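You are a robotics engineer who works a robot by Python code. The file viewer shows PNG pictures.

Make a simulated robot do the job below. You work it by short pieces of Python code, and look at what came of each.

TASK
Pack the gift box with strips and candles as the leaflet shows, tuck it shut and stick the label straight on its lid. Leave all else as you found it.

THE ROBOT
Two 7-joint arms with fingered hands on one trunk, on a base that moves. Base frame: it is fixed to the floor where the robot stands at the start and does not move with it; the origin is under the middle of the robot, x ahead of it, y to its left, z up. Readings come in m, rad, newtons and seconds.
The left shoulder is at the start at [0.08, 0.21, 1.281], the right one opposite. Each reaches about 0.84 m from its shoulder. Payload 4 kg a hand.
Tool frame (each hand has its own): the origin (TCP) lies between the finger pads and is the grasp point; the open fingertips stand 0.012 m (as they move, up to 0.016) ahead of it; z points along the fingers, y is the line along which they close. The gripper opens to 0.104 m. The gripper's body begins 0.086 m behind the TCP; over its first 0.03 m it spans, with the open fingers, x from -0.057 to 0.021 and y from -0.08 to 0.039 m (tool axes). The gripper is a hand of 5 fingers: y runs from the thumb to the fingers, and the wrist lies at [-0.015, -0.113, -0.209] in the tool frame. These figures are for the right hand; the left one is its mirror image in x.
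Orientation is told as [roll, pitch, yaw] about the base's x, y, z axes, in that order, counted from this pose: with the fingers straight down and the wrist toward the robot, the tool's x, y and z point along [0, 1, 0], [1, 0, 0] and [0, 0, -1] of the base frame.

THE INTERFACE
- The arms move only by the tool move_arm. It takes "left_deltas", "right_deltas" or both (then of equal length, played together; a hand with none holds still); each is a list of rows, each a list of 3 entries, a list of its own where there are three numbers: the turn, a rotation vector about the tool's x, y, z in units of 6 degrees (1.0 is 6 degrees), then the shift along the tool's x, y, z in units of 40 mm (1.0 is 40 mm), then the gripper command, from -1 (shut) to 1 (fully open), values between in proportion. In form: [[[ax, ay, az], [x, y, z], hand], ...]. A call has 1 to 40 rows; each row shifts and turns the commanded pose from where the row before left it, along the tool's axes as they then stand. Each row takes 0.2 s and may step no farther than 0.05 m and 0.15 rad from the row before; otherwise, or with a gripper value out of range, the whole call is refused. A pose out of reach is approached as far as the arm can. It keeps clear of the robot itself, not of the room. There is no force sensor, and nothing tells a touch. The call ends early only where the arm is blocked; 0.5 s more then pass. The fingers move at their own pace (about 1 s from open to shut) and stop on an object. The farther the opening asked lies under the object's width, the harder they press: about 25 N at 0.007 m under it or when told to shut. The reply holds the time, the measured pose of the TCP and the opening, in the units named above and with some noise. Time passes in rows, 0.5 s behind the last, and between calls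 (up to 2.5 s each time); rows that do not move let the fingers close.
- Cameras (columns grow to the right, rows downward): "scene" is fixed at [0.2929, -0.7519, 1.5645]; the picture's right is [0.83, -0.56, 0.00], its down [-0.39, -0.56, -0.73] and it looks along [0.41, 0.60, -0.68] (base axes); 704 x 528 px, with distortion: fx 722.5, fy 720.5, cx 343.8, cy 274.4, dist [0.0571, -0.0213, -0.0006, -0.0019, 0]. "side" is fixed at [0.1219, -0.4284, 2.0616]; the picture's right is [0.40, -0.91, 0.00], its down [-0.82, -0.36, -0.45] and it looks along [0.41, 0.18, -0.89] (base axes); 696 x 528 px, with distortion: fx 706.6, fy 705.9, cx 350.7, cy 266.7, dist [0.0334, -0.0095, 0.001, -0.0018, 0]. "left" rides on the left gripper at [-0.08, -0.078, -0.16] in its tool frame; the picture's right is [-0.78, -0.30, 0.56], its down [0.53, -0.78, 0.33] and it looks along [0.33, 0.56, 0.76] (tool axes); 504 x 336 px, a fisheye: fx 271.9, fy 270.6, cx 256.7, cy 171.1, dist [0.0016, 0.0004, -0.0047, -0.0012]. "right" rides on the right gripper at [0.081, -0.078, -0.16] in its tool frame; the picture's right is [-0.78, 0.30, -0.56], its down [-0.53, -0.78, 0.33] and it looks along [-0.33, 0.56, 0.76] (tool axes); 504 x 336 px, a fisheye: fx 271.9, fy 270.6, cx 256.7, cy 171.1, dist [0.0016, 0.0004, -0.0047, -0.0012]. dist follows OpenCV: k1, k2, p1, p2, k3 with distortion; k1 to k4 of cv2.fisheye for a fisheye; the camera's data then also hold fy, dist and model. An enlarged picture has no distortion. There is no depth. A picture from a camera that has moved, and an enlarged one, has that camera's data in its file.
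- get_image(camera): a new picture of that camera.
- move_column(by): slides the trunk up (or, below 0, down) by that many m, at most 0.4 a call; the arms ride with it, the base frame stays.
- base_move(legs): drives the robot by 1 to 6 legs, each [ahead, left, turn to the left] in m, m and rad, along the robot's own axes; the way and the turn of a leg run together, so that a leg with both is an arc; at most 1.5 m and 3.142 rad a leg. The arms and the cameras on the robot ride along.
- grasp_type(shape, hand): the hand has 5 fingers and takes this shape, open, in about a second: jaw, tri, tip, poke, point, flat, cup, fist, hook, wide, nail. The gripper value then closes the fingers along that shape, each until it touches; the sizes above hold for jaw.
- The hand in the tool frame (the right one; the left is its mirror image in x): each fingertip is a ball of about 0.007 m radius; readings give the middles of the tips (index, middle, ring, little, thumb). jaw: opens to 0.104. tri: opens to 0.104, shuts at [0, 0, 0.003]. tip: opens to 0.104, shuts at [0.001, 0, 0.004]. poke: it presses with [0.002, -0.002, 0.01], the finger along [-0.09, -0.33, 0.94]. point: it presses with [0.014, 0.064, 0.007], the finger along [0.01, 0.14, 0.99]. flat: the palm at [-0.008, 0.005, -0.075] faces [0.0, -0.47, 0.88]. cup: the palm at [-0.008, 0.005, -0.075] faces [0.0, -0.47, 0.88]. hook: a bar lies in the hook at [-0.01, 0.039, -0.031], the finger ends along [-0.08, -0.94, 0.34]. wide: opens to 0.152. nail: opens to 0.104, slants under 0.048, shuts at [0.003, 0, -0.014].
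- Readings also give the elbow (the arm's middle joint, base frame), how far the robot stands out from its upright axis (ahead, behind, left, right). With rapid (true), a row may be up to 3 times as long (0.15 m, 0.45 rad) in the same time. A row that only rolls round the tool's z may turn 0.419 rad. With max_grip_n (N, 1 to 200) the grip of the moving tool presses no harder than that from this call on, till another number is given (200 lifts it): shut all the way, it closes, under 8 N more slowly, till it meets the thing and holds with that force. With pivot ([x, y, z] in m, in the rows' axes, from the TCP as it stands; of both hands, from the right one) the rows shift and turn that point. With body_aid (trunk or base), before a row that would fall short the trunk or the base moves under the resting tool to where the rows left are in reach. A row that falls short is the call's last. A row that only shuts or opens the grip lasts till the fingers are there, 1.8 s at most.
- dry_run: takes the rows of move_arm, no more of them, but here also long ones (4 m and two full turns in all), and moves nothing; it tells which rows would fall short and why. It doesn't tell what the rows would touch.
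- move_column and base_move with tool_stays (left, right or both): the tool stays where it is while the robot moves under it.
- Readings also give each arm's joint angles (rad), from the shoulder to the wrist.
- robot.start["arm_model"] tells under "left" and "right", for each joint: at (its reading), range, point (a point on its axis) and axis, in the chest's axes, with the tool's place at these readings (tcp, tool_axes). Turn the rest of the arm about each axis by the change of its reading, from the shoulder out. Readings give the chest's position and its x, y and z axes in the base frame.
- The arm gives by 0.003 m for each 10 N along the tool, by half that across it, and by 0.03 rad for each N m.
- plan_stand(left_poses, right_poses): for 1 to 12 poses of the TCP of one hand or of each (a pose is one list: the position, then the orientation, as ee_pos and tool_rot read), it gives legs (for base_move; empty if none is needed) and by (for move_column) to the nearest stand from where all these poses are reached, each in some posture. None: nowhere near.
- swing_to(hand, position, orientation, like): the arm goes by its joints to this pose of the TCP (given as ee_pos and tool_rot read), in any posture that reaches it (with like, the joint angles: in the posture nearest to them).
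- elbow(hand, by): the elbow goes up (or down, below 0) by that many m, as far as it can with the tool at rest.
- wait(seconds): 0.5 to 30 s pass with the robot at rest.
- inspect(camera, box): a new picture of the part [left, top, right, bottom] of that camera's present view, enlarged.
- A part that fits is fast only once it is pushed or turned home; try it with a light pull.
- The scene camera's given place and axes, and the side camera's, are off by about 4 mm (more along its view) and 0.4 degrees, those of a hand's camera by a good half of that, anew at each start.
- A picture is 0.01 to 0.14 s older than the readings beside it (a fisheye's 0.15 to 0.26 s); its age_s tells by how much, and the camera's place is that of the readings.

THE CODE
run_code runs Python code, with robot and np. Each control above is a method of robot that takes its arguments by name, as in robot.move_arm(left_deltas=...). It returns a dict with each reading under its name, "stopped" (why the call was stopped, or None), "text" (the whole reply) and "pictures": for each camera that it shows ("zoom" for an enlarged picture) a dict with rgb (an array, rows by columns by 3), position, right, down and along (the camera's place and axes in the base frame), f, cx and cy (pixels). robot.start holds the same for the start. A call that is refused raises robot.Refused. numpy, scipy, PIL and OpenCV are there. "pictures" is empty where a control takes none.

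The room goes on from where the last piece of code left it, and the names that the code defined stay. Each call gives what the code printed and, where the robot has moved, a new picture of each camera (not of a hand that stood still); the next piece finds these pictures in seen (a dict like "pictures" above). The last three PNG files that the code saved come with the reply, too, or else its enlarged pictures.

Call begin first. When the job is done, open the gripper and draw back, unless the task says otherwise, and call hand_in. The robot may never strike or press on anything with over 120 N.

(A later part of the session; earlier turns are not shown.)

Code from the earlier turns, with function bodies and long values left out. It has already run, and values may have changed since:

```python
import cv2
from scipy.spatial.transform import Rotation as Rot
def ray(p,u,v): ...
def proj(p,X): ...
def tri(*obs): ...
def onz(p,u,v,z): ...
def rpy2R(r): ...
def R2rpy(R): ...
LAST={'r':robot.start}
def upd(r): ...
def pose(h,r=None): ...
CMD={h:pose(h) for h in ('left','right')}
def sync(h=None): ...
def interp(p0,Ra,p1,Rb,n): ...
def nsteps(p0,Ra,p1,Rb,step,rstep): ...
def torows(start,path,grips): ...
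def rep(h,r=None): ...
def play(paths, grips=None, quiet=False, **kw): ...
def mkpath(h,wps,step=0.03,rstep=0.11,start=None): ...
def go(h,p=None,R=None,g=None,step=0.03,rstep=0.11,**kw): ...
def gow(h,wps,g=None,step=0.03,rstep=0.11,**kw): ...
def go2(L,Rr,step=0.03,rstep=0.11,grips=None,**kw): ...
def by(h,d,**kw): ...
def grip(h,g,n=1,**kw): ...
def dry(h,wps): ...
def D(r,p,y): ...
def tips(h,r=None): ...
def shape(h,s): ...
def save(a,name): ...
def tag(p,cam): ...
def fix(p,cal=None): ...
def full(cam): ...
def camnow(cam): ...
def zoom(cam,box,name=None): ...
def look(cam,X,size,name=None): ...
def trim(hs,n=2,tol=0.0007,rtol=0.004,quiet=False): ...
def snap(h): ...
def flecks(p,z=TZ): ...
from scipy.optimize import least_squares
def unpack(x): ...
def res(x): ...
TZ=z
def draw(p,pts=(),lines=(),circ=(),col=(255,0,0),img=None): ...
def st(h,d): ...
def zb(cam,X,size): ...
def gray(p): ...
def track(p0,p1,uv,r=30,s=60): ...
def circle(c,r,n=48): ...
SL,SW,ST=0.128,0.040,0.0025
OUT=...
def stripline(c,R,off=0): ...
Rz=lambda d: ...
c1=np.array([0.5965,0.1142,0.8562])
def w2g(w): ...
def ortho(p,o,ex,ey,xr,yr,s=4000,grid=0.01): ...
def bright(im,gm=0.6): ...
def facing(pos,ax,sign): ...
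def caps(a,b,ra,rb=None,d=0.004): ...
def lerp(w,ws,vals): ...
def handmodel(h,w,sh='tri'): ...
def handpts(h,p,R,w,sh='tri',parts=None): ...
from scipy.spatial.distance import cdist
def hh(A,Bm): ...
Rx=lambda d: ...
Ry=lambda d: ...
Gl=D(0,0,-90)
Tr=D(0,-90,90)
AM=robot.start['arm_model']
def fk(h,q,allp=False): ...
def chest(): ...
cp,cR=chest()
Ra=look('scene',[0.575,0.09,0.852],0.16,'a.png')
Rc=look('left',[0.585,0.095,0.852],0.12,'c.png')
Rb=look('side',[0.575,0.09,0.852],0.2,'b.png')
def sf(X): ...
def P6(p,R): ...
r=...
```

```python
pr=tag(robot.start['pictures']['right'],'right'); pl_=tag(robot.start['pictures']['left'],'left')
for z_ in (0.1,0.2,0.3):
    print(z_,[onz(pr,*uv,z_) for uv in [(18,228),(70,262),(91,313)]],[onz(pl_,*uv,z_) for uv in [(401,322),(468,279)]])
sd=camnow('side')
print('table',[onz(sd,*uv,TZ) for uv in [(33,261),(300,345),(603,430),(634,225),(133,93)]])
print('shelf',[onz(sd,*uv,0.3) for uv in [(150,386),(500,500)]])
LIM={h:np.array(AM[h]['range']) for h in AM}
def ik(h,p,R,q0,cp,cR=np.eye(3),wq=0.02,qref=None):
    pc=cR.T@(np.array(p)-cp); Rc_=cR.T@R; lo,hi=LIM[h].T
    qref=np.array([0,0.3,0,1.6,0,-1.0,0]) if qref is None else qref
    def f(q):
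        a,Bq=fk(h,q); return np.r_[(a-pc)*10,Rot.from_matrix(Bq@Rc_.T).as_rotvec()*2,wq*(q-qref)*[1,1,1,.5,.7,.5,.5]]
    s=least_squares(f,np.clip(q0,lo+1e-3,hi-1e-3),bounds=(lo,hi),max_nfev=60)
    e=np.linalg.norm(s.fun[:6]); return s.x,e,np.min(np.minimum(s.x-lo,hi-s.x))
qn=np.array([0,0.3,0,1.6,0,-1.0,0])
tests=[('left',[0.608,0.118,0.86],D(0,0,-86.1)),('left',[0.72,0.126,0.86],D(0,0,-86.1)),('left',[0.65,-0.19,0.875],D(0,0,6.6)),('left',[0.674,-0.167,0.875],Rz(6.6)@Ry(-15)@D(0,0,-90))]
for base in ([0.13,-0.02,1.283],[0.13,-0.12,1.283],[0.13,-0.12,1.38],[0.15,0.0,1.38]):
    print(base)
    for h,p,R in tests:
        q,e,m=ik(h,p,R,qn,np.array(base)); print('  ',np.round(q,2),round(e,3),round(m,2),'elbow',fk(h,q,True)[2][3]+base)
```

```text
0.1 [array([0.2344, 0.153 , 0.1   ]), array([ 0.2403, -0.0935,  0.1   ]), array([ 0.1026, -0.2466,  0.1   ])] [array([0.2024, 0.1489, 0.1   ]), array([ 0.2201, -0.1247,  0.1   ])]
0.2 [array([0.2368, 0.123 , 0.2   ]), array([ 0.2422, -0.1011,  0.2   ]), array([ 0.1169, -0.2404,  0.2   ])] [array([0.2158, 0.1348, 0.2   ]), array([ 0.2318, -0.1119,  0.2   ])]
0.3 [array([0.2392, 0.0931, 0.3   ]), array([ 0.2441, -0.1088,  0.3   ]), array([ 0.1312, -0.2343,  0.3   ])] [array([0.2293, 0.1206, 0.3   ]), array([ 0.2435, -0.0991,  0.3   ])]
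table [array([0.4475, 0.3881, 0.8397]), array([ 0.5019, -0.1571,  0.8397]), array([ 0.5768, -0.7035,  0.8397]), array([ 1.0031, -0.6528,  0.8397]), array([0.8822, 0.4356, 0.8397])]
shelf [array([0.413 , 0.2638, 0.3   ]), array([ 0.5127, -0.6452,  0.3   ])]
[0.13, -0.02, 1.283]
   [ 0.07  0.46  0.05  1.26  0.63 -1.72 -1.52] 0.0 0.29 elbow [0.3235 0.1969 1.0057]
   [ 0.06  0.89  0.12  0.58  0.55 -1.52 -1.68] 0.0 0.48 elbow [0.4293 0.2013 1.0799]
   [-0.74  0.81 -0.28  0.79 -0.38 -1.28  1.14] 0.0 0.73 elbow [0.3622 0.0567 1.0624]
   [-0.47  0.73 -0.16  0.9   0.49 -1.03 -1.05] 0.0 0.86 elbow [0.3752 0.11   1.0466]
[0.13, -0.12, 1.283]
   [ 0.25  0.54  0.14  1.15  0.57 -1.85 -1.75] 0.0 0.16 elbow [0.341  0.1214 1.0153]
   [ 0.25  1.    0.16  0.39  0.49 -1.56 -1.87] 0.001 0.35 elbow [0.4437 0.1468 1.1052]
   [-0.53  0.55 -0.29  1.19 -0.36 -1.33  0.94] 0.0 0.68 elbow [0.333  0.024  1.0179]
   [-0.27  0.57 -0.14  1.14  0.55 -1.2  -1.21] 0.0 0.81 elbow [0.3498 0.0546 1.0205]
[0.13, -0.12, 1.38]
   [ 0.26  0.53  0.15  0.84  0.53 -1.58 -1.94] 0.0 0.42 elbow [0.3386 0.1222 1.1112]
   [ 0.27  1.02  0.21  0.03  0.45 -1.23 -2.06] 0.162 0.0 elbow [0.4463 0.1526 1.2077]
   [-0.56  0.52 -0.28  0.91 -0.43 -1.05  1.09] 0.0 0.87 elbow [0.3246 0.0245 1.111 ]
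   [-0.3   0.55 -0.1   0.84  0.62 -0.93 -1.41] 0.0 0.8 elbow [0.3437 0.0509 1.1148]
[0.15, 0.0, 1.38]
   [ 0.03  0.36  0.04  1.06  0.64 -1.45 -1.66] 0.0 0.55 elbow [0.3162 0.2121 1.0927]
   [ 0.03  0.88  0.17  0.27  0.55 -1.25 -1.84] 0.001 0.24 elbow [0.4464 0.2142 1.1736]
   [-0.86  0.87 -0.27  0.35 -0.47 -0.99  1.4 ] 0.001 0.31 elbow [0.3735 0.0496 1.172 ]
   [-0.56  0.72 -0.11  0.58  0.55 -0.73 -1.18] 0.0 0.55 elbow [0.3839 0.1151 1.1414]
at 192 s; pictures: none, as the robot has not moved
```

```python
go2(([0.42,0.22,1.02],D(0,-10,0)),([0.36,-0.33,0.98],D(0,-20,0)),quiet=True)
def bmove(legs,**kw):
    r=upd(robot.base_move(legs=legs,**kw)); upd(robot.wait(seconds=0.5)); sync(); print(r['stopped'],r['robot x, y, heading'],r['chest position']); return r
def column(by_,**kw):
    r=upd(robot.move_column(by=by_,**kw)); upd(robot.wait(seconds=0.5)); sync(); print(r['stopped'],r['chest position']); return r
bmove([[0.14,-0.03,0]]); rep('left'); rep('right')
cp,cR=chest()
def fr(z,y):
    z=np.array(z,float);z/=np.linalg.norm(z);y=np.array(y,float);y-=z*(y@z);y/=np.linalg.norm(y);return np.c_[np.cross(y,z),y,z]
def chk(h,p,R,q0=None):
    q,e,m=ik(h,p,R,qn if q0 is None else q0,cp,cR); pts=fk(h,q,True)[2]@cR.T+cp
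    print('  ',h,np.round(q,2),'err',round(e,3),'margin',round(m,2),'elbow',pts[3],'wrist',pts[5]); return q
# H1 for strip 1
for yaw,tilt in [(60,30),(60,45),(75,40),(45,40)]:
    S=Rz(yaw)@Ry(tilt); c=np.array([0.56,-0.02,1.02]); print(yaw,tilt)
    chk('left',c+S@[0.012,0,0.0035],S@D(0,0,-90)); chk('right',c+S@[-0.052,0,0],S@fr([1,0,0],[0,0,1]))
print('H2')
for yaw in (90,75,60):
  for tilt in (0,20):
    S=Rz(yaw)@Ry(tilt)@Rx(90); c=np.array([0.56,-0.02,1.0]); print(yaw,tilt)
    chk('right',c+S@[-0.052,0,0],S@fr([1,0,0],[0,0,1])); chk('left',c+S@[0.024,0.012,0],S@Rz(15)@fr([0,-1,0],[0,0,1]))
```

```text
None [0.1387, -0.0302, 0.002] [0.141, -0.0305, 1.2811]
left pos [0.5592 0.1912 1.0189] rpy [-0.1 -9.8  0.2] w 0.0027 err mm [0. 0. 0.] deg [0. 0. 0.] q [ 0.11  0.04  0.03  2.31  0.1  -1.54 -0.1 ]
right pos [ 0.5023 -0.3594  0.9823] rpy [  0.1 -19.9   0. ] w 0.0949 err mm [0. 0. 0.] deg [0. 0. 0.] q [ 0.23 -0.32  0.56  2.26  0.8  -1.19 -0.68]
60 30
   left [-0.08  0.35 -0.02  1.88  0.67 -1.68  0.03] err 0.0 margin 0.32 elbow [0.3019 0.1736 0.9924] wrist [0.5266 0.1491 1.1907]
   right [ 0.13 -0.2   0.02  1.91  1.65 -1.18 -1.47] err 0.0 margin 0.66 elbow [ 0.1404 -0.2292  0.9912] wrist [ 0.4315 -0.2725  1.0524]
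60 45
   left [-0.03  0.32  0.05  1.75  0.91 -1.65  0.02] err 0.0 margin 0.36 elbow [0.2929 0.1772 0.9899] wrist [0.5465 0.1835 1.1513]
   right [ 0.04 -0.08  0.03  2.07  1.25 -1.23 -1.06] err 0.0 margin 0.5 elbow [ 0.1756 -0.2375  0.9837] wrist [ 0.4405 -0.2569  1.1245]
75 40
   left [-0.05  0.18 -0.02  1.98  0.67 -1.5   0.24] err 0.0 margin 0.51 elbow [0.2532 0.1788 0.9826] wrist [0.4911 0.1614 1.1655]
   right [ 0.07  0.11  0.11  1.8   1.48 -1.51 -1.22] err 0.0 margin 0.5 elbow [ 0.2325 -0.2387  0.9809] wrist [ 0.5038 -0.2876  1.101 ]
45 40
   left [-0.07  0.47  0.06  1.6   0.92 -1.81 -0.17] err 0.0 margin 0.2 elbow [0.3369 0.1713 1.0049] wrist [0.5911 0.1715 1.1656]
   right [-0.05 -0.37 -0.04  2.18  1.2  -0.76 -1.15] err 0.001 margin 0.38 elbow [ 0.0925 -0.2466  1.0084] wrist [ 0.3775 -0.2236  1.101 ]
H2
90 0
   right [ 0.14 -0.17  0.03  1.66  1.62 -1.1  -0.09] err 0.0 margin 0.91 elbow [ 0.1504 -0.2294  0.9886] wrist [ 0.4465 -0.2812  0.9851]
   left [-0.46  0.45 -0.37  1.89 -0.5  -1.95  0.45] err 0.0 margin 0.06 elbow [0.3245 0.1359 1.0033] wrist [ 0.4465 -0.0356  1.2179]
90 20
   right [ 0.08 -0.13  0.05  1.93  1.14 -1.13  0.2 ] err 0.0 margin 0.64 elbow [ 0.1617 -0.2344  0.9861] wrist [ 0.4465 -0.2705  1.0753]
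   left [-0.32  0.29 -0.26  2.05 -0.21 -1.74  0.52] err 0.0 margin 0.26 elbow [0.2852 0.1634 0.9885] wrist [0.4465 0.0399 1.2101]
75 0
   right [ 0.22 -0.4  -0.12  1.81  1.69 -0.77 -0.23] err 0.0 margin 0.75 elbow [ 0.085  -0.2132  1.0133] wrist [ 0.3828 -0.2429  0.9851]
   left [-0.4   0.4  -0.34  1.96 -0.36 -1.82  0.21] err 0.0 margin 0.19 elbow [0.3119 0.1479 0.9972] wrist [ 0.4464 -0.0057  1.2179]
75 20
   right [ 0.   -0.37 -0.03  2.09  0.93 -0.74  0.37] err 0.0 margin 0.47 elbow [ 0.0926 -0.2402  1.0083] wrist [ 0.3856 -0.2326  1.0753]
   left [-0.25  0.3  -0.2   2.04  0.01 -1.68  0.23] err 0.0 margin 0.32 elbow [0.2881 0.1666 0.989 ] wrist [0.4659 0.0672 1.2101]
60 0
   right [-0.46 -0.55  0.02  1.88  0.2   0.24  1.39] err 0.0 margin 0.6 elbow [ 0.0637 -0.3171  1.0354] wrist [ 0.3311 -0.1894  0.985 ]
   left [-0.33  0.36 -0.3   2.   -0.18 -1.72 -0.05] err 0.0 margin 0.29 elbow [0.3042 0.1566 0.9939] wrist [0.4539 0.0232 1.2179]
60 20
   right [-0.02 -0.55 -0.27  2.17  0.22 -0.37  0.98] err 0.0 margin 0.4 elbow [ 0.0464 -0.2481  1.035 ] wrist [ 0.3365 -0.1803  1.0752]
   left [-0.19  0.34 -0.15  1.98  0.22 -1.68 -0.04] err 0.0 margin 0.33 elbow [0.3002 0.1674 0.9921] wrist [0.4917 0.0885 1.2101]
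at 198 s; pictures: scene, right, left, side
```

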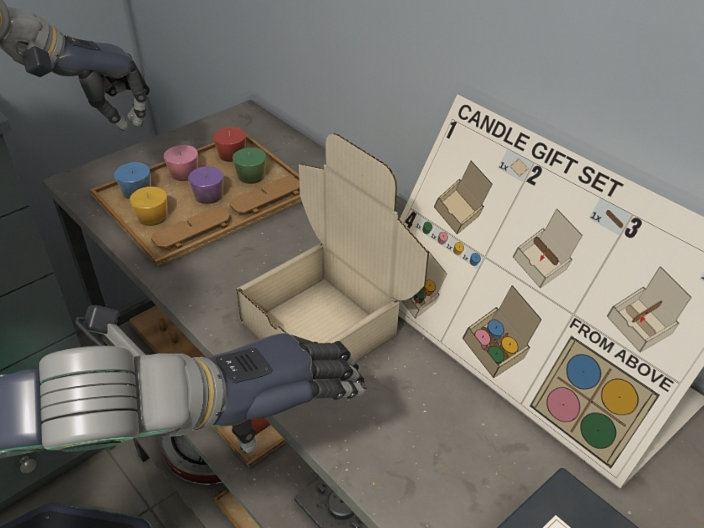

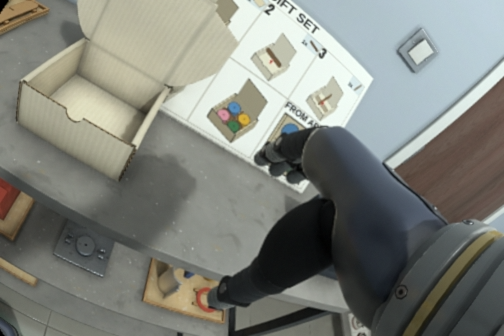

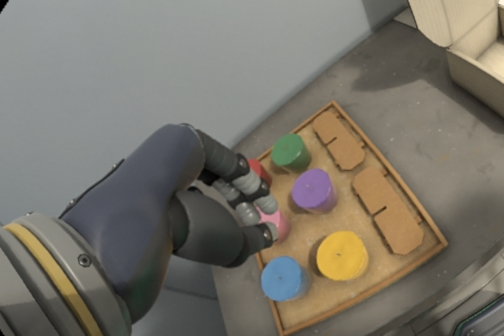

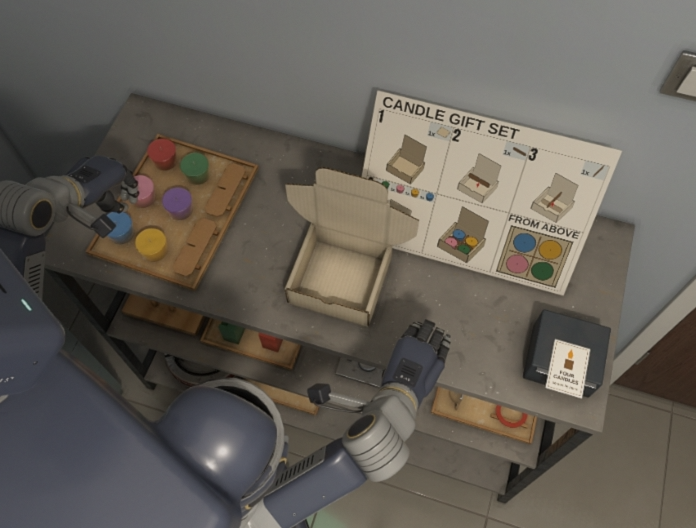

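```python
c1=np.array([0.5962,0.1138,0.8566]); S1=Rz(3.9)
Gp=c1+S1@[0.012,0.004,0]; GR1=S1@D(0,0,-90)
grip('left',w2g(0.054),quiet=True)
gow('left',[([Gp[0],Gp[1],0.96],GR1)],quiet=True)
go('left',[Gp[0],Gp[1],0.885],step=0.015,quiet=True); trim('left',n=1)
def view(X,size,cams_=('scene','side','left'),hs=('left',),lines=(),br=0.8):
    out={}
    for c in cams_:
        p=look(c,X,size*(1 if c in('scene','side') else 0.8)); out[c]=p
        im=bright(p['rgb'],br)
        for h in hs: im=draw(p,circ=[(t,0.007) for t in tips(h)[[0,1,4]]],img=im)
        im=draw(p,lines=lines,img=im,col=(0,255,0))
        save(im,c+'.png')
    return out
V=view(Gp+[0,0,0.01],0.17,lines=[stripline(c1,S1)])
print([sf(t)[0] for t in tips('left')])
```

```text
left pos [0.6068 0.1184 0.8856] rpy [  0.    0.  -86.1] w 0.0538 err mm [-1.1 -0.2  0.6] deg [-0. -0. -0.] q [ 0.19  0.44 -0.09  1.38  0.7  -1.79 -1.45]
[array([  3.4, -30.6,  24.8]), array([ 19.6, -29.8,  24.4]), array([35.8, 10.4, 84.7]), array([48.2, 11.5, 89.7]), array([10.5, 38.8, 26.3])]
at 210 s; pictures: scene, left, side, scene.png, side.png, left.png
```

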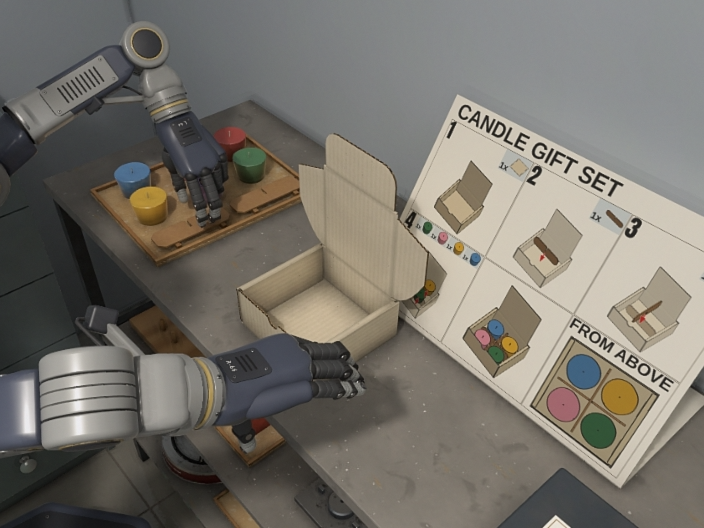

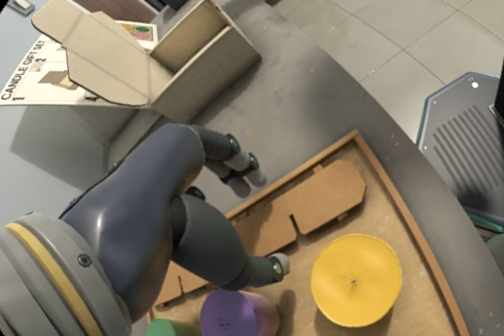

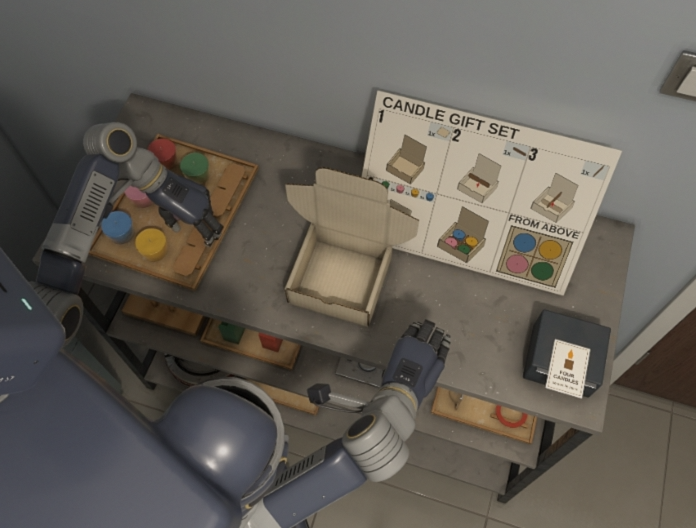

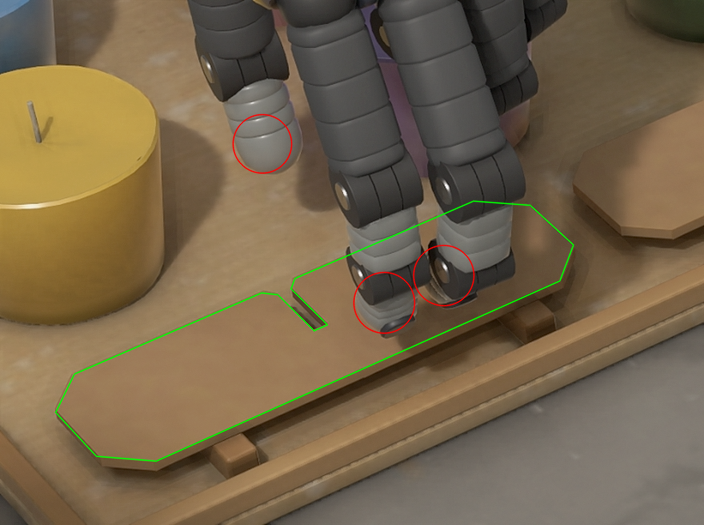

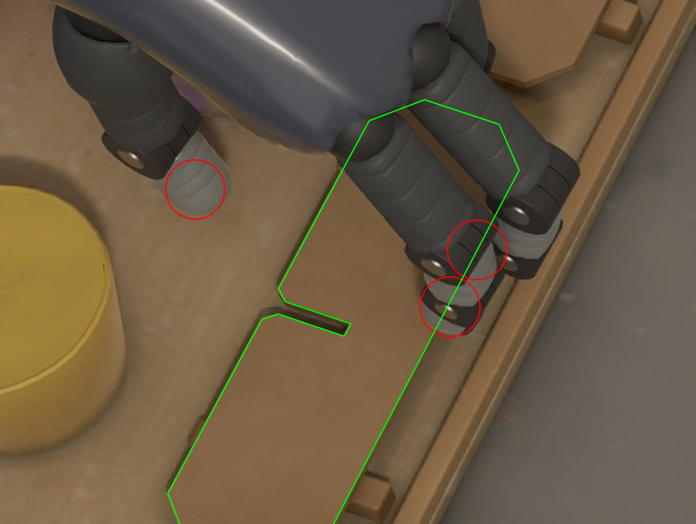

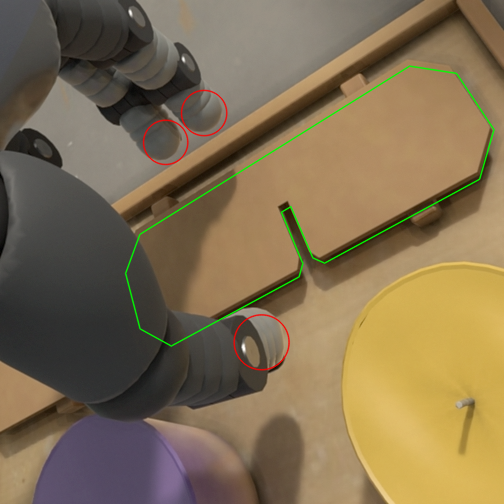

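```python
Gp=c1+S1@[0.013,0.003,0]
go('left',[Gp[0],Gp[1],0.8635],step=0.006); upd(robot.wait(seconds=0.5))
V=view(Gp+[0,0,0.005],0.13,lines=[stripline(c1,S1)])
print([sf(t)[0] for t in tips('left')])
```

```text
left pos [0.6079 0.1165 0.8647] rpy [  0.1   0.  -86.3] w 0.054 err mm [-1.1 -1.2  1.2] deg [ 0.  -0.1 -0.2] q [ 0.2   0.43 -0.09  1.33  0.7  -1.74 -1.49]
[array([  3.8, -32.5,   3.9]), array([ 21. , -31.8,   3.5]), array([37.1,  8.5, 63.7]), array([49.5,  9.7, 68.7]), array([11.8, 36.8,  5.2])]
at 214 s; pictures: scene, left, side, scene.png, side.png, left.png
```

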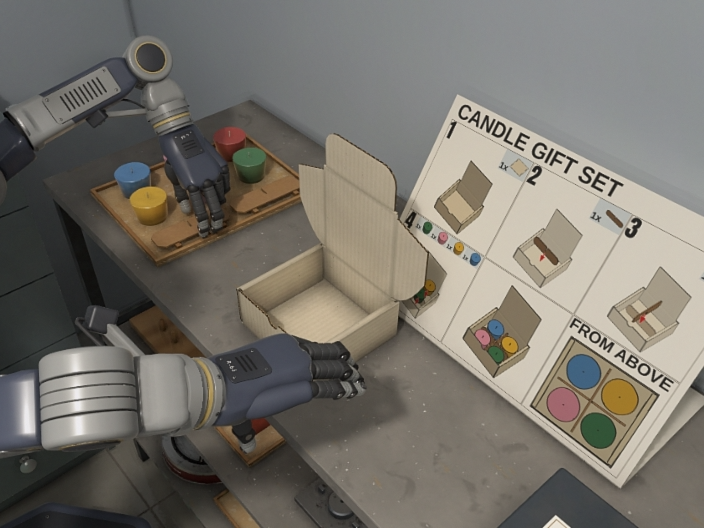

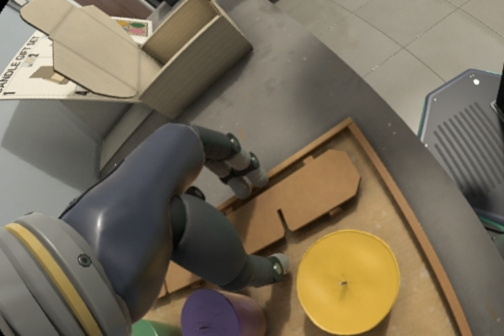

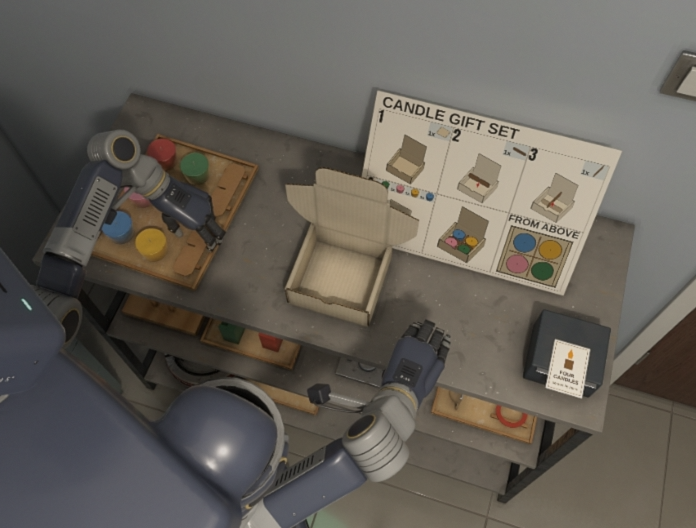

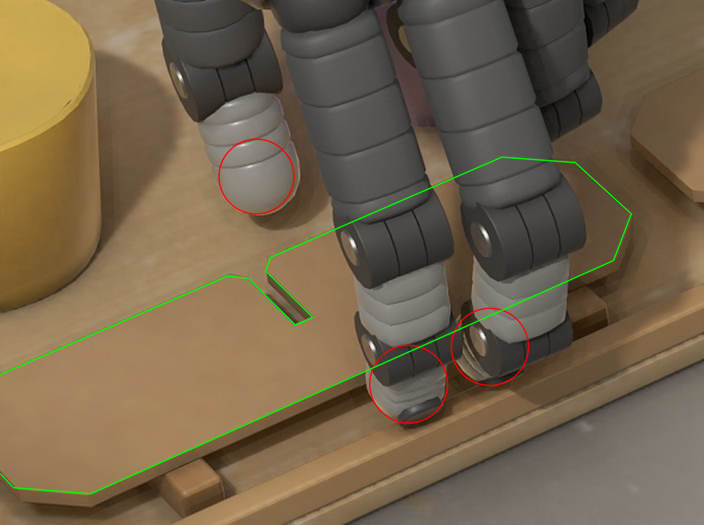

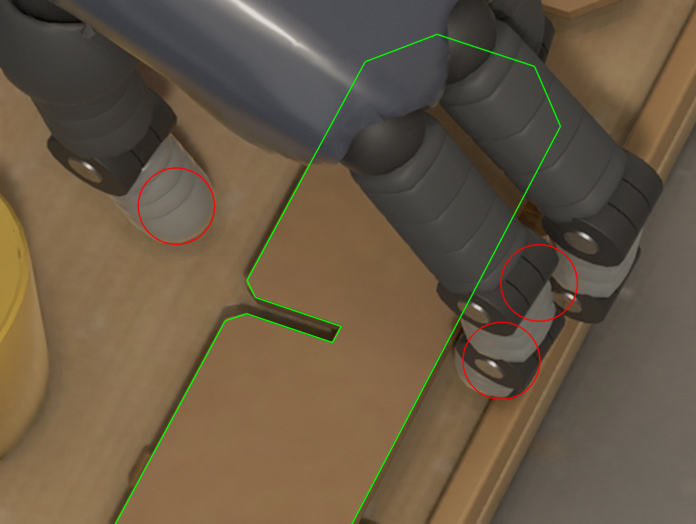

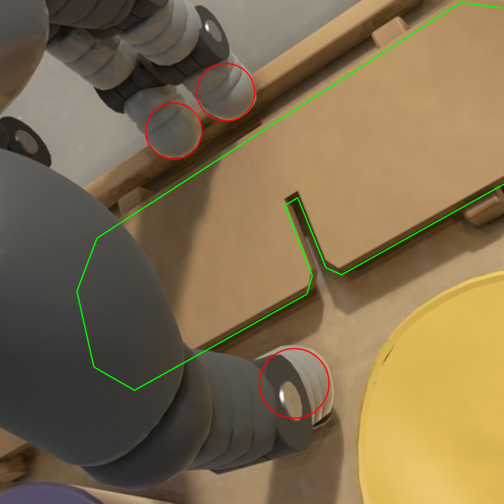

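```python
Gp=c1+S1@[0.013,0.0055,0]
go('left',[Gp[0],Gp[1],0.8622],quiet=True)
grip('left',w2g(0.046),n=3,quiet=True)
go('left',[Gp[0],Gp[1],0.8588],step=0.002,quiet=True)
print([sf(t)[0] for t in tips('left')])
grip('left',-1,max_grip_n=6); upd(robot.wait(seconds=1)); rep('left')
V=view(Gp+[0,0,0.005],0.15,lines=[stripline(c1,S1)])
print([sf(t)[0] for t in tips('left')])
```

```text
[array([  2.7, -25.3,  -0.8]), array([ 20.3, -24.8,  -0.7]), array([35.7, 12.2, 59.5]), array([48.4, 12.8, 65.1]), array([11.4, 35.7,  0.2])]
left pos [0.6068 0.1192 0.859 ] rpy [  0.1   0.1 -86.1] w 0.0363 err mm [-2.  -1.   0.2] deg [ 0.1 -0.1 -0. ] q [ 0.2   0.42 -0.09  1.32  0.69 -1.73 -1.5 ]
left pos [0.6068 0.1193 0.859 ] rpy [  0.1   0.1 -86.1] w 0.0357 err mm [-2.  -0.9  0.2] deg [ 0.1 -0.1 -0. ] q [ 0.2   0.42 -0.09  1.32  0.69 -1.73 -1.5 ]
[array([  2.2, -20.1,  -1.6]), array([ 18.5, -20.4,  -1.8]), array([35.4,  9.7, 68. ]), array([47.2, 11.3, 72.4]), array([10.8, 30.8, -0.5])]
at 222 s; pictures: scene, left, side, scene.png, side.png, left.png
```

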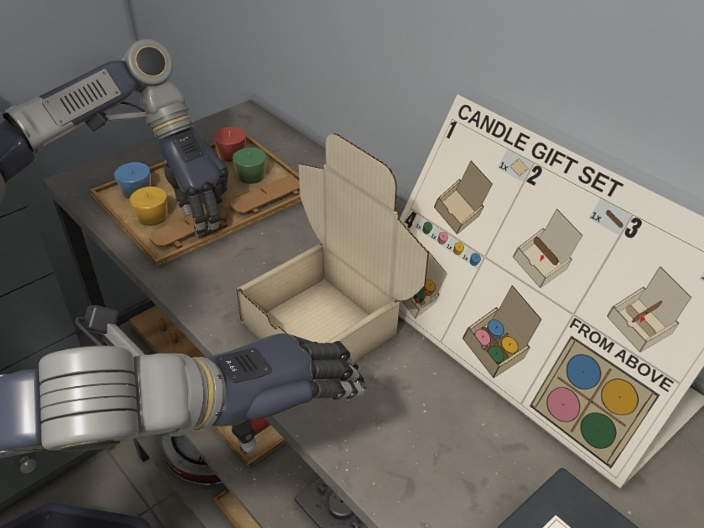

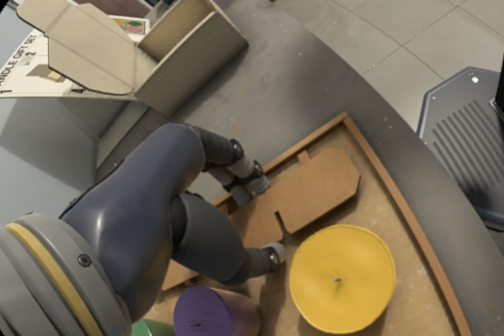

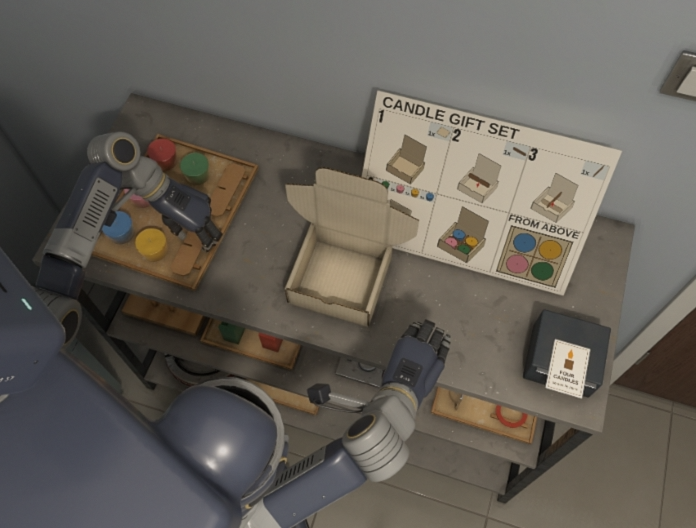

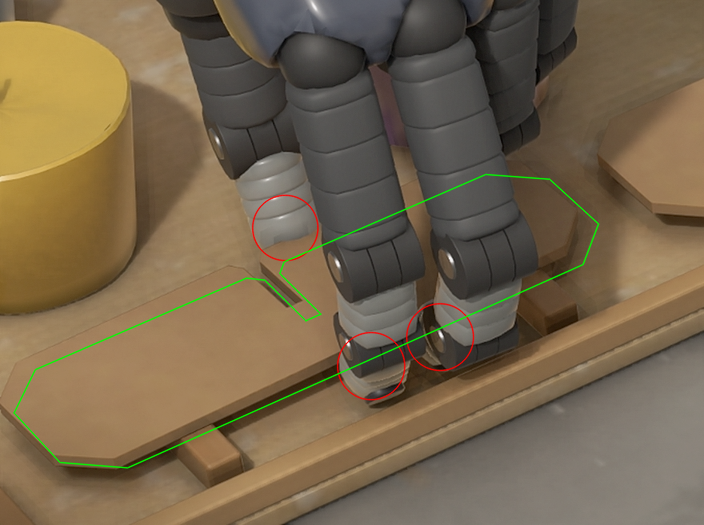

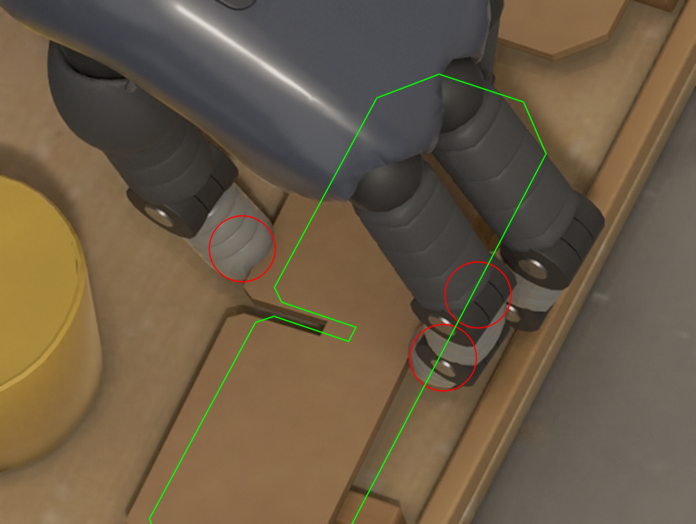

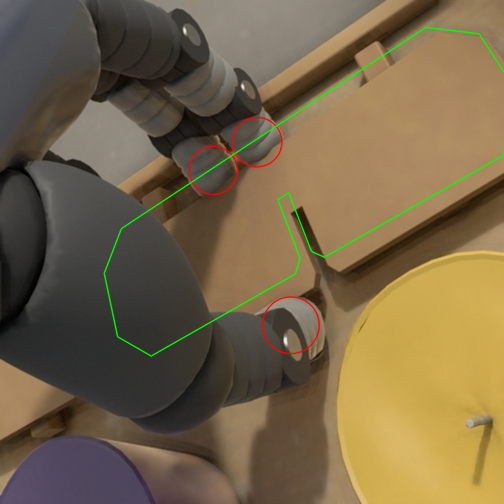

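```python
by('left',[0,0,0.02],step=0.004,quiet=True)
by('left',[0,-0.01,0.09],step=0.015); upd(robot.wait(seconds=0.5))
def silpts(c,R,cam,out=None,th=None,d=0.003):
    out=OUT if out is None else out; th=ST if th is None else th
    P_=[];T_=[];N_=[]; cl=R.T@(cam-c)
    for a,b in zip(out[:-1],out[1:]):
        L=np.linalg.norm(b-a); t=(b-a)/L; n=np.array([t[1],-t[0]])
        if L<0.006: continue
        k=max(1,int((L-0.003)/d))
        for s in np.linspace(0.0015,L-0.0015,k+1):
            m=a+t*s; side=(cl[:2]-m)@n>0; zz=np.sign(cl[2])*th/2*(-1 if side else 1)
            P_.append([*m,zz]);T_.append([*t,0]);N_.append([*n,0])
    return np.array(P_),np.array(T_),np.array(N_)
def chroma(p):
    if '_c' not in p:
        im=cv2.GaussianBlur(p['rgb'].astype(np.float32),(0,0),0.8)+4; p['_c']=np.log(im[...,0]/im[...,2]); p['_s']=im
    return p['_c']
def edgeobs(p,c,R,rng,minstep=0.15,out=None,th=None):
    Pl,Tl,Nl=silpts(c,R,p['position'],out,th); W=Pl@R.T+c
    uv=proj(p,W); tt=proj(p,W+0.001*Tl@R.T)-uv; tt/=np.linalg.norm(tt,axis=1)[:,None]; nn=np.c_[tt[:,1],-tt[:,0]]
    ctr=proj(p,(Pl*[1,1,0]-Nl*0.003)@R.T+c); nn*=np.sign(((uv-ctr)*nn).sum(1))[:,None]
    ppm=p['f']/((c-p['position'])@p['along']); r=max(3,int(rng*ppm)); s=np.arange(-r-6,r+7)
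    C=chroma(p); H,Wd=C.shape; X=uv[:,None,:]+s[None,:,None]*nn[:,None,:]
    ok=(X[...,0].min(1)>1)&(X[...,0].max(1)<Wd-2)&(X[...,1].min(1)>1)&(X[...,1].max(1)<H-2)
    pr=cv2.remap(C,X[...,0].astype(np.float32),X[...,1].astype(np.float32),cv2.INTER_LINEAR)
    col=cv2.remap(p['_s'],X[...,0].astype(np.float32),X[...,1].astype(np.float32),cv2.INTER_LINEAR)
    res_=[]
    for i in np.nonzero(ok)[0]:
        g=pr[i,3:-9]-pr[i,9:-3]; j=int(g.argmax())+6
        if g.max()<minstep or pr[i,j-4]<p.get('brown',0.55): continue
        ci,co=col[i,j-3],col[i,j+3]; dv=ci-co
        al=np.clip((col[i,j-3:j+4]-co)@dv/(dv@dv),0,1); e=s[j-3]+al.sum()-0.5
        res_.append(np.r_[Pl[i],uv[i]+e*nn[i],nn[i],ppm])
    return np.array(res_).reshape(-1,8)
def fitstrip(ps,c,R,rngs=(0.005,0.003,0.0015,0.001),prior=(0.05,0.004),verbose=True,out=None,th=None):
    c=np.array(c,float); c0=c.copy(); Rs=R.copy()
    for rng in rngs:
        ob=[edgeobs(p,c,R,rng,out=out,th=th) for p in ps]
        def f(x):
            Rn=Rot.from_rotvec(x[:3]).as_matrix()@R; o=[((proj(p,e[:,:3]@Rn.T+c+x[3:])-e[:,3:5])*e[:,5:7]).sum(1)/e[:,7]/0.0002 for p,e in zip(ps,ob) if len(e)]
            return np.concatenate(o+[Rot.from_matrix(Rn@Rs.T).as_rotvec()/prior[0],(c+x[3:]-c0)/prior[1]])
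        s=least_squares(f,np.zeros(6),loss='cauchy',f_scale=max(1,rng/0.0008),x_scale=[.01]*3+[.001]*3)
        R=Rot.from_rotvec(s.x[:3]).as_matrix()@R; c=c+s.x[3:]
    if verbose:
        k=0;t=[]
        for p,e in zip(ps,ob):
            r=s.fun[k:k+len(e)]*0.2;k+=len(e); t.append((p['cam'],len(e),round(float(np.median(abs(r))),2) if len(e) else None))
        print('fit',c,t)
    return c,R
def boxlines(c,R,th=None): th=ST if th is None else th; return [stripline(c,R,th/2),stripline(c,R,-th/2)]
def shots(X,size,cs): return [look(c,X,size*(1.25 if c in('scene','side') else 1)) for c in cs]
def show(ps,lines=(),hs=(),br=0.8,pts=()):
    for p in ps:
        im=bright(p['rgb'],br)
        for h in hs: im=draw(p,circ=[(t,0.007) for t in tips(h)[[0,1,4]]],img=im)
        save(draw(p,lines=lines,pts=pts,img=im,col=(0,255,0)),p['cam']+'.png')
p,R=pose('left'); sc=p+S1@[-0.011,0,-0.0035]
ps=shots(sc,0.16,('scene','side','left'))
sc,sR=fitstrip(ps[:2],sc,S1); print(np.rad2deg(Rot.from_matrix(sR).as_euler('xyz')))
sc2,sR2=fitstrip(ps,sc,sR); print(np.rad2deg(Rot.from_matrix(sR2).as_euler('xyz')))
show(ps,boxlines(sc,sR))
```

```text
left pos [0.607  0.1093 0.9673] rpy [  0.1   0.1 -86.1] w 0.0364 err mm [-1.8 -0.9 -1.5] deg [ 0.1 -0.1 -0. ] q [ 0.17  0.56 -0.08  1.52  0.76 -1.97 -1.26]
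fit [0.5951 0.1098 0.9642] [('scene', 49, 0.12), ('side', 46, 0.08)]
[ 1.6045 -0.1993  6.7963]
fit [0.5947 0.1089 0.9651] [('scene', 47, 0.22), ('side', 46, 0.2), ('left', 70, 0.19)]
[-0.0026 -0.0544  6.4407]
at 228 s; pictures: scene, left, side, scene.png, side.png, left.png
```

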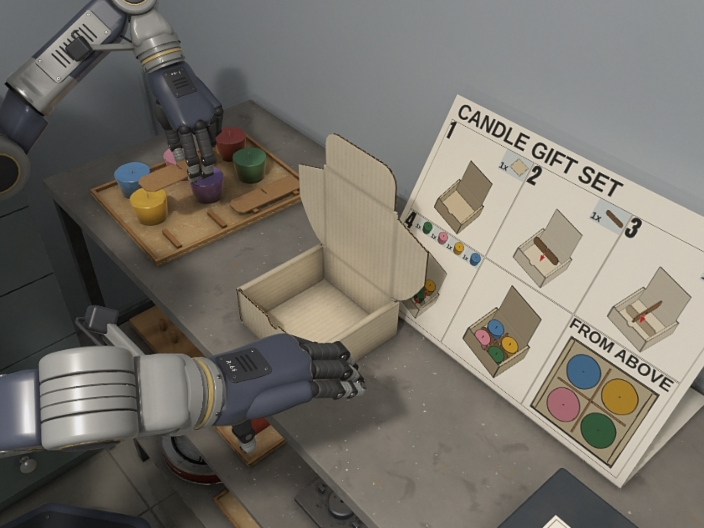

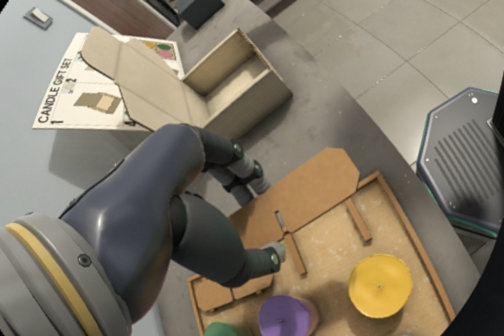

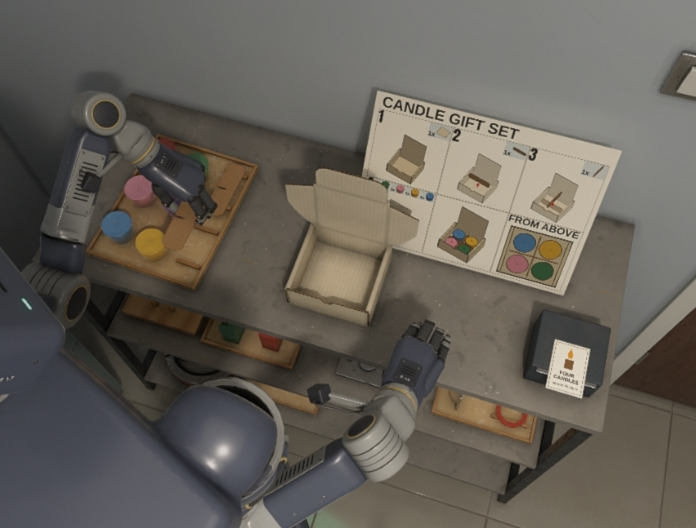

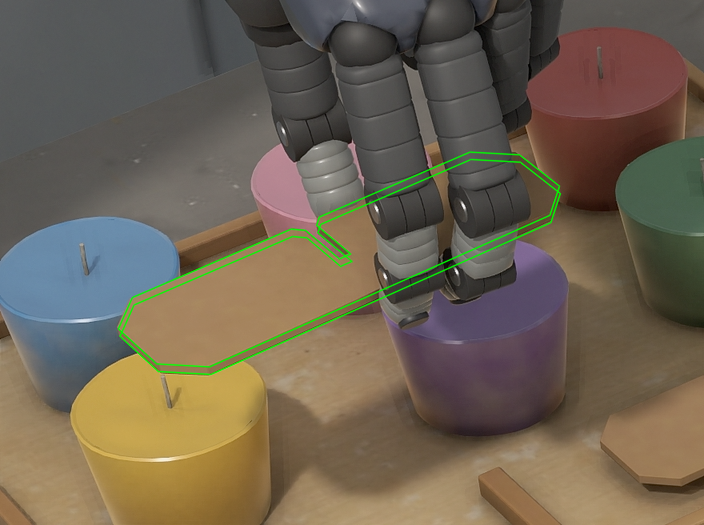

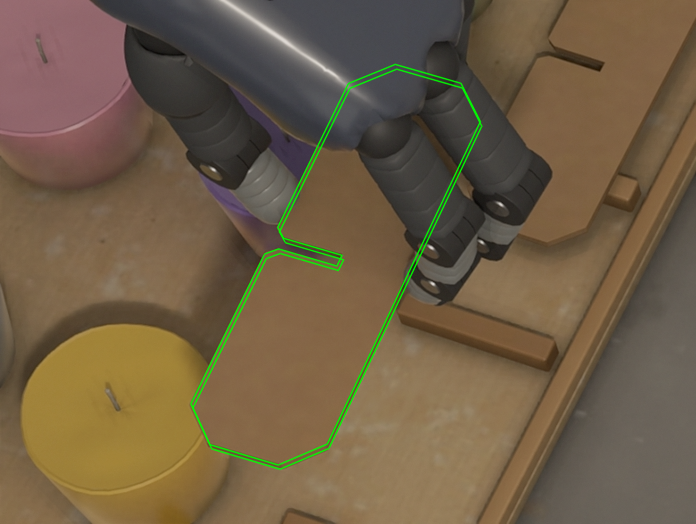

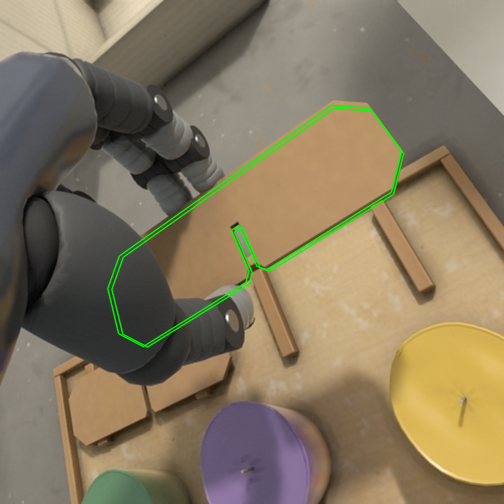

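```python
def inhand(h,c,R):
    p,Q=pose(h); return Q.T@(c-p),Q.T@R
def objpose(h,ih,cmd=False):
    p,Q=CMD[h] if cmd else pose(h); return p+Q@ih[0],Q@ih[1]
def handfor(ih,c,R):
    Q=R@ih[1].T; return np.array(c)-Q@ih[0],Q
IH=inhand('left',sc2,sR2); print(IH)
SH=Rz(70)@Ry(38); cH=np.array([0.575,0.0,0.99])
Lp,LR=handfor(IH,cH,SH)
TR=SH@fr([1,0,0],[0,0,1]); Tp=cH+SH@[-0.050,0,0]-TR[:,2]*0.0035
print(hh(handpts('left',Lp,LR,0.04),handpts('right',Tp,TR,0.03)),hh(handpts('left',Lp,LR,0.06),handpts('right',Tp,TR,0.003)))
shape('right','tri'); grip('right',w2g(0.03),quiet=True)
dry('left',[(Lp,LR)]); dry('right',[([0.48,-0.25,1.06],None),(Tp-TR[:,2]*0.06,TR)])
```

```text
(array([-0.0123, -0.0005,  0.0019]), array([[ 0.999 , -0.0446,  0.    ],
       [-0.0446, -0.999 , -0.001 ],
       [ 0.0001,  0.001 , -1.    ]]))
(0.0433, 'index', 'middle') (0.0459, 'index', 'middle')
right tri [[0.0082, 0.0582, 0.0032], [-0.009, 0.0588, 0.0031], [-0.025, -0.0084, -0.0497], [-0.0371, -0.0093, -0.0562], [-0.0002, -0.0584, 0.0027]] 0.095
every row is in reach
left fingertips at the last pose, as now bent (base frame): [[0.598, -0.01, 0.987], [0.602, 0.003, 0.977], [0.595, 0.066, 1.021], [0.6, 0.078, 1.017], [0.554, 0.017, 0.982]]
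right hand would fall short: row 2, 3, 4 (row 2: the arm would meet the robot's body; short by 0.053 m and 0.0 rad; another posture of the arm reaches the last pose; with body_aid the robot looks for a place from which the rows are in reach)
right fingertips at the last pose, as now bent (base frame): [[0.542, -0.066, 1.074], [0.559, -0.072, 1.074], [0.552, -0.138, 1.087], [0.56, -0.148, 1.09], [0.541, -0.096, 1.039]]
at 234 s; pictures: scene, right, side
```

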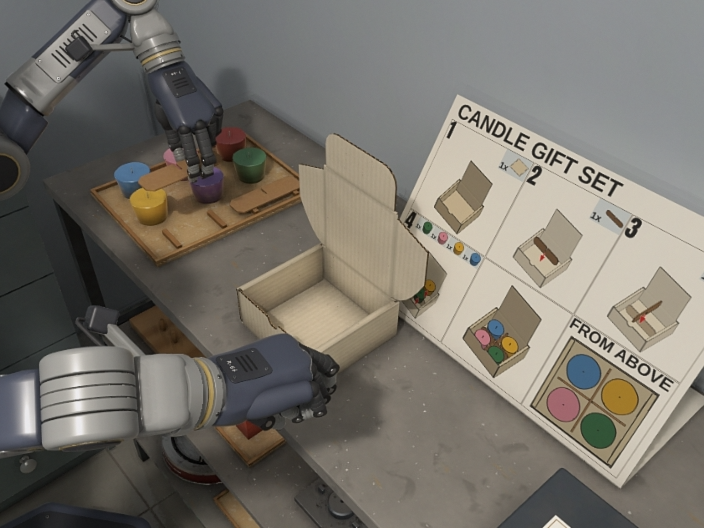

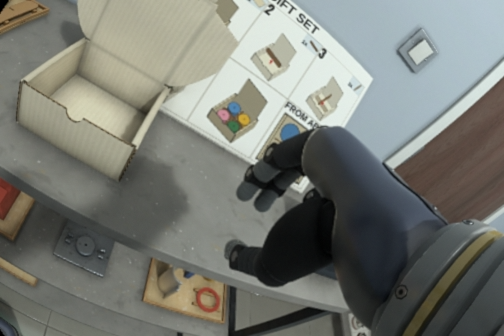

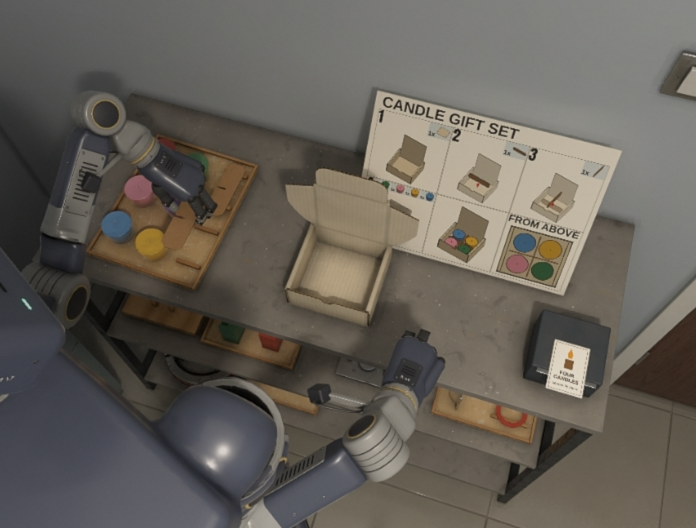

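```python
wr=[([0.55,-0.28,1.07],D(0,-35,35)),(Tp-TR[:,2]*0.06,TR)]
r=dry('right',wr+[(Tp,TR)])
if 'every row' in r['text']:
    go('left',Lp,LR,step=0.02,rstep=0.07); gow('right',wr); trim(['left','right'],n=1)
    sc,sR=objpose('left',IH)
    ps=shots(sc,0.16,('scene','side','left','right'))
    sc,sR=fitstrip(ps,sc,sR); print(inhand('left',sc,sR))
    show(ps,boxlines(sc,sR),hs=('right',))
```

```text
every row is in reach
right fingertips at the last pose, as now bent (base frame): [[0.558, -0.021, 1.037], [0.575, -0.027, 1.037], [0.568, -0.093, 1.05], [0.576, -0.103, 1.053], [0.557, -0.051, 1.002]]
left pos [0.5779 0.0083 0.9835] rpy [-38.   -1.4 -22.1] w 0.0363 err mm [-1.8 -1.5 -0.4] deg [-0.   0.1 -0. ] q [-0.08  0.21  0.11  1.83  0.75 -1.52 -0.02]
right pos [ 0.5433 -0.0809  1.0581] rpy [ -0.3 -51.9  70.4] w 0.0316 err mm [-1.1  3.1 -1.8] deg [-0.2 -0.1  0.1] q [-0.1   0.03  0.36  1.88  1.52 -1.5  -1.24]
left pos [0.5797 0.0088 0.9841] rpy [-38.   -1.5 -22.1] w 0.0355 err mm [ 0.  -1.   0.2] deg [-0.   0.  -0.1] q [-0.08  0.21  0.11  1.83  0.75 -1.52 -0.02]
right pos [ 0.5452 -0.085   1.0603] rpy [  0.5 -52.   69.5] w 0.0316 err mm [ 0.8 -1.   0.4] deg [ 0.1  0.3 -0.1] q [-0.09  0.04  0.37  1.88  1.52 -1.51 -1.23]
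fit [ 0.5762 -0.0014  0.9896] [('scene', 0, None), ('side', 59, 0.48), ('left', 72, 0.28), ('right', 66, 0.22)]
(array([-0.0119,  0.0008,  0.0023]), array([[ 0.9986, -0.051 ,  0.0099],
       [-0.051 , -0.9987,  0.0025],
       [ 0.0098, -0.003 , -0.9999]]))
at 243 s; pictures: scene, right, left, side, side.png, left.png, right.png
```

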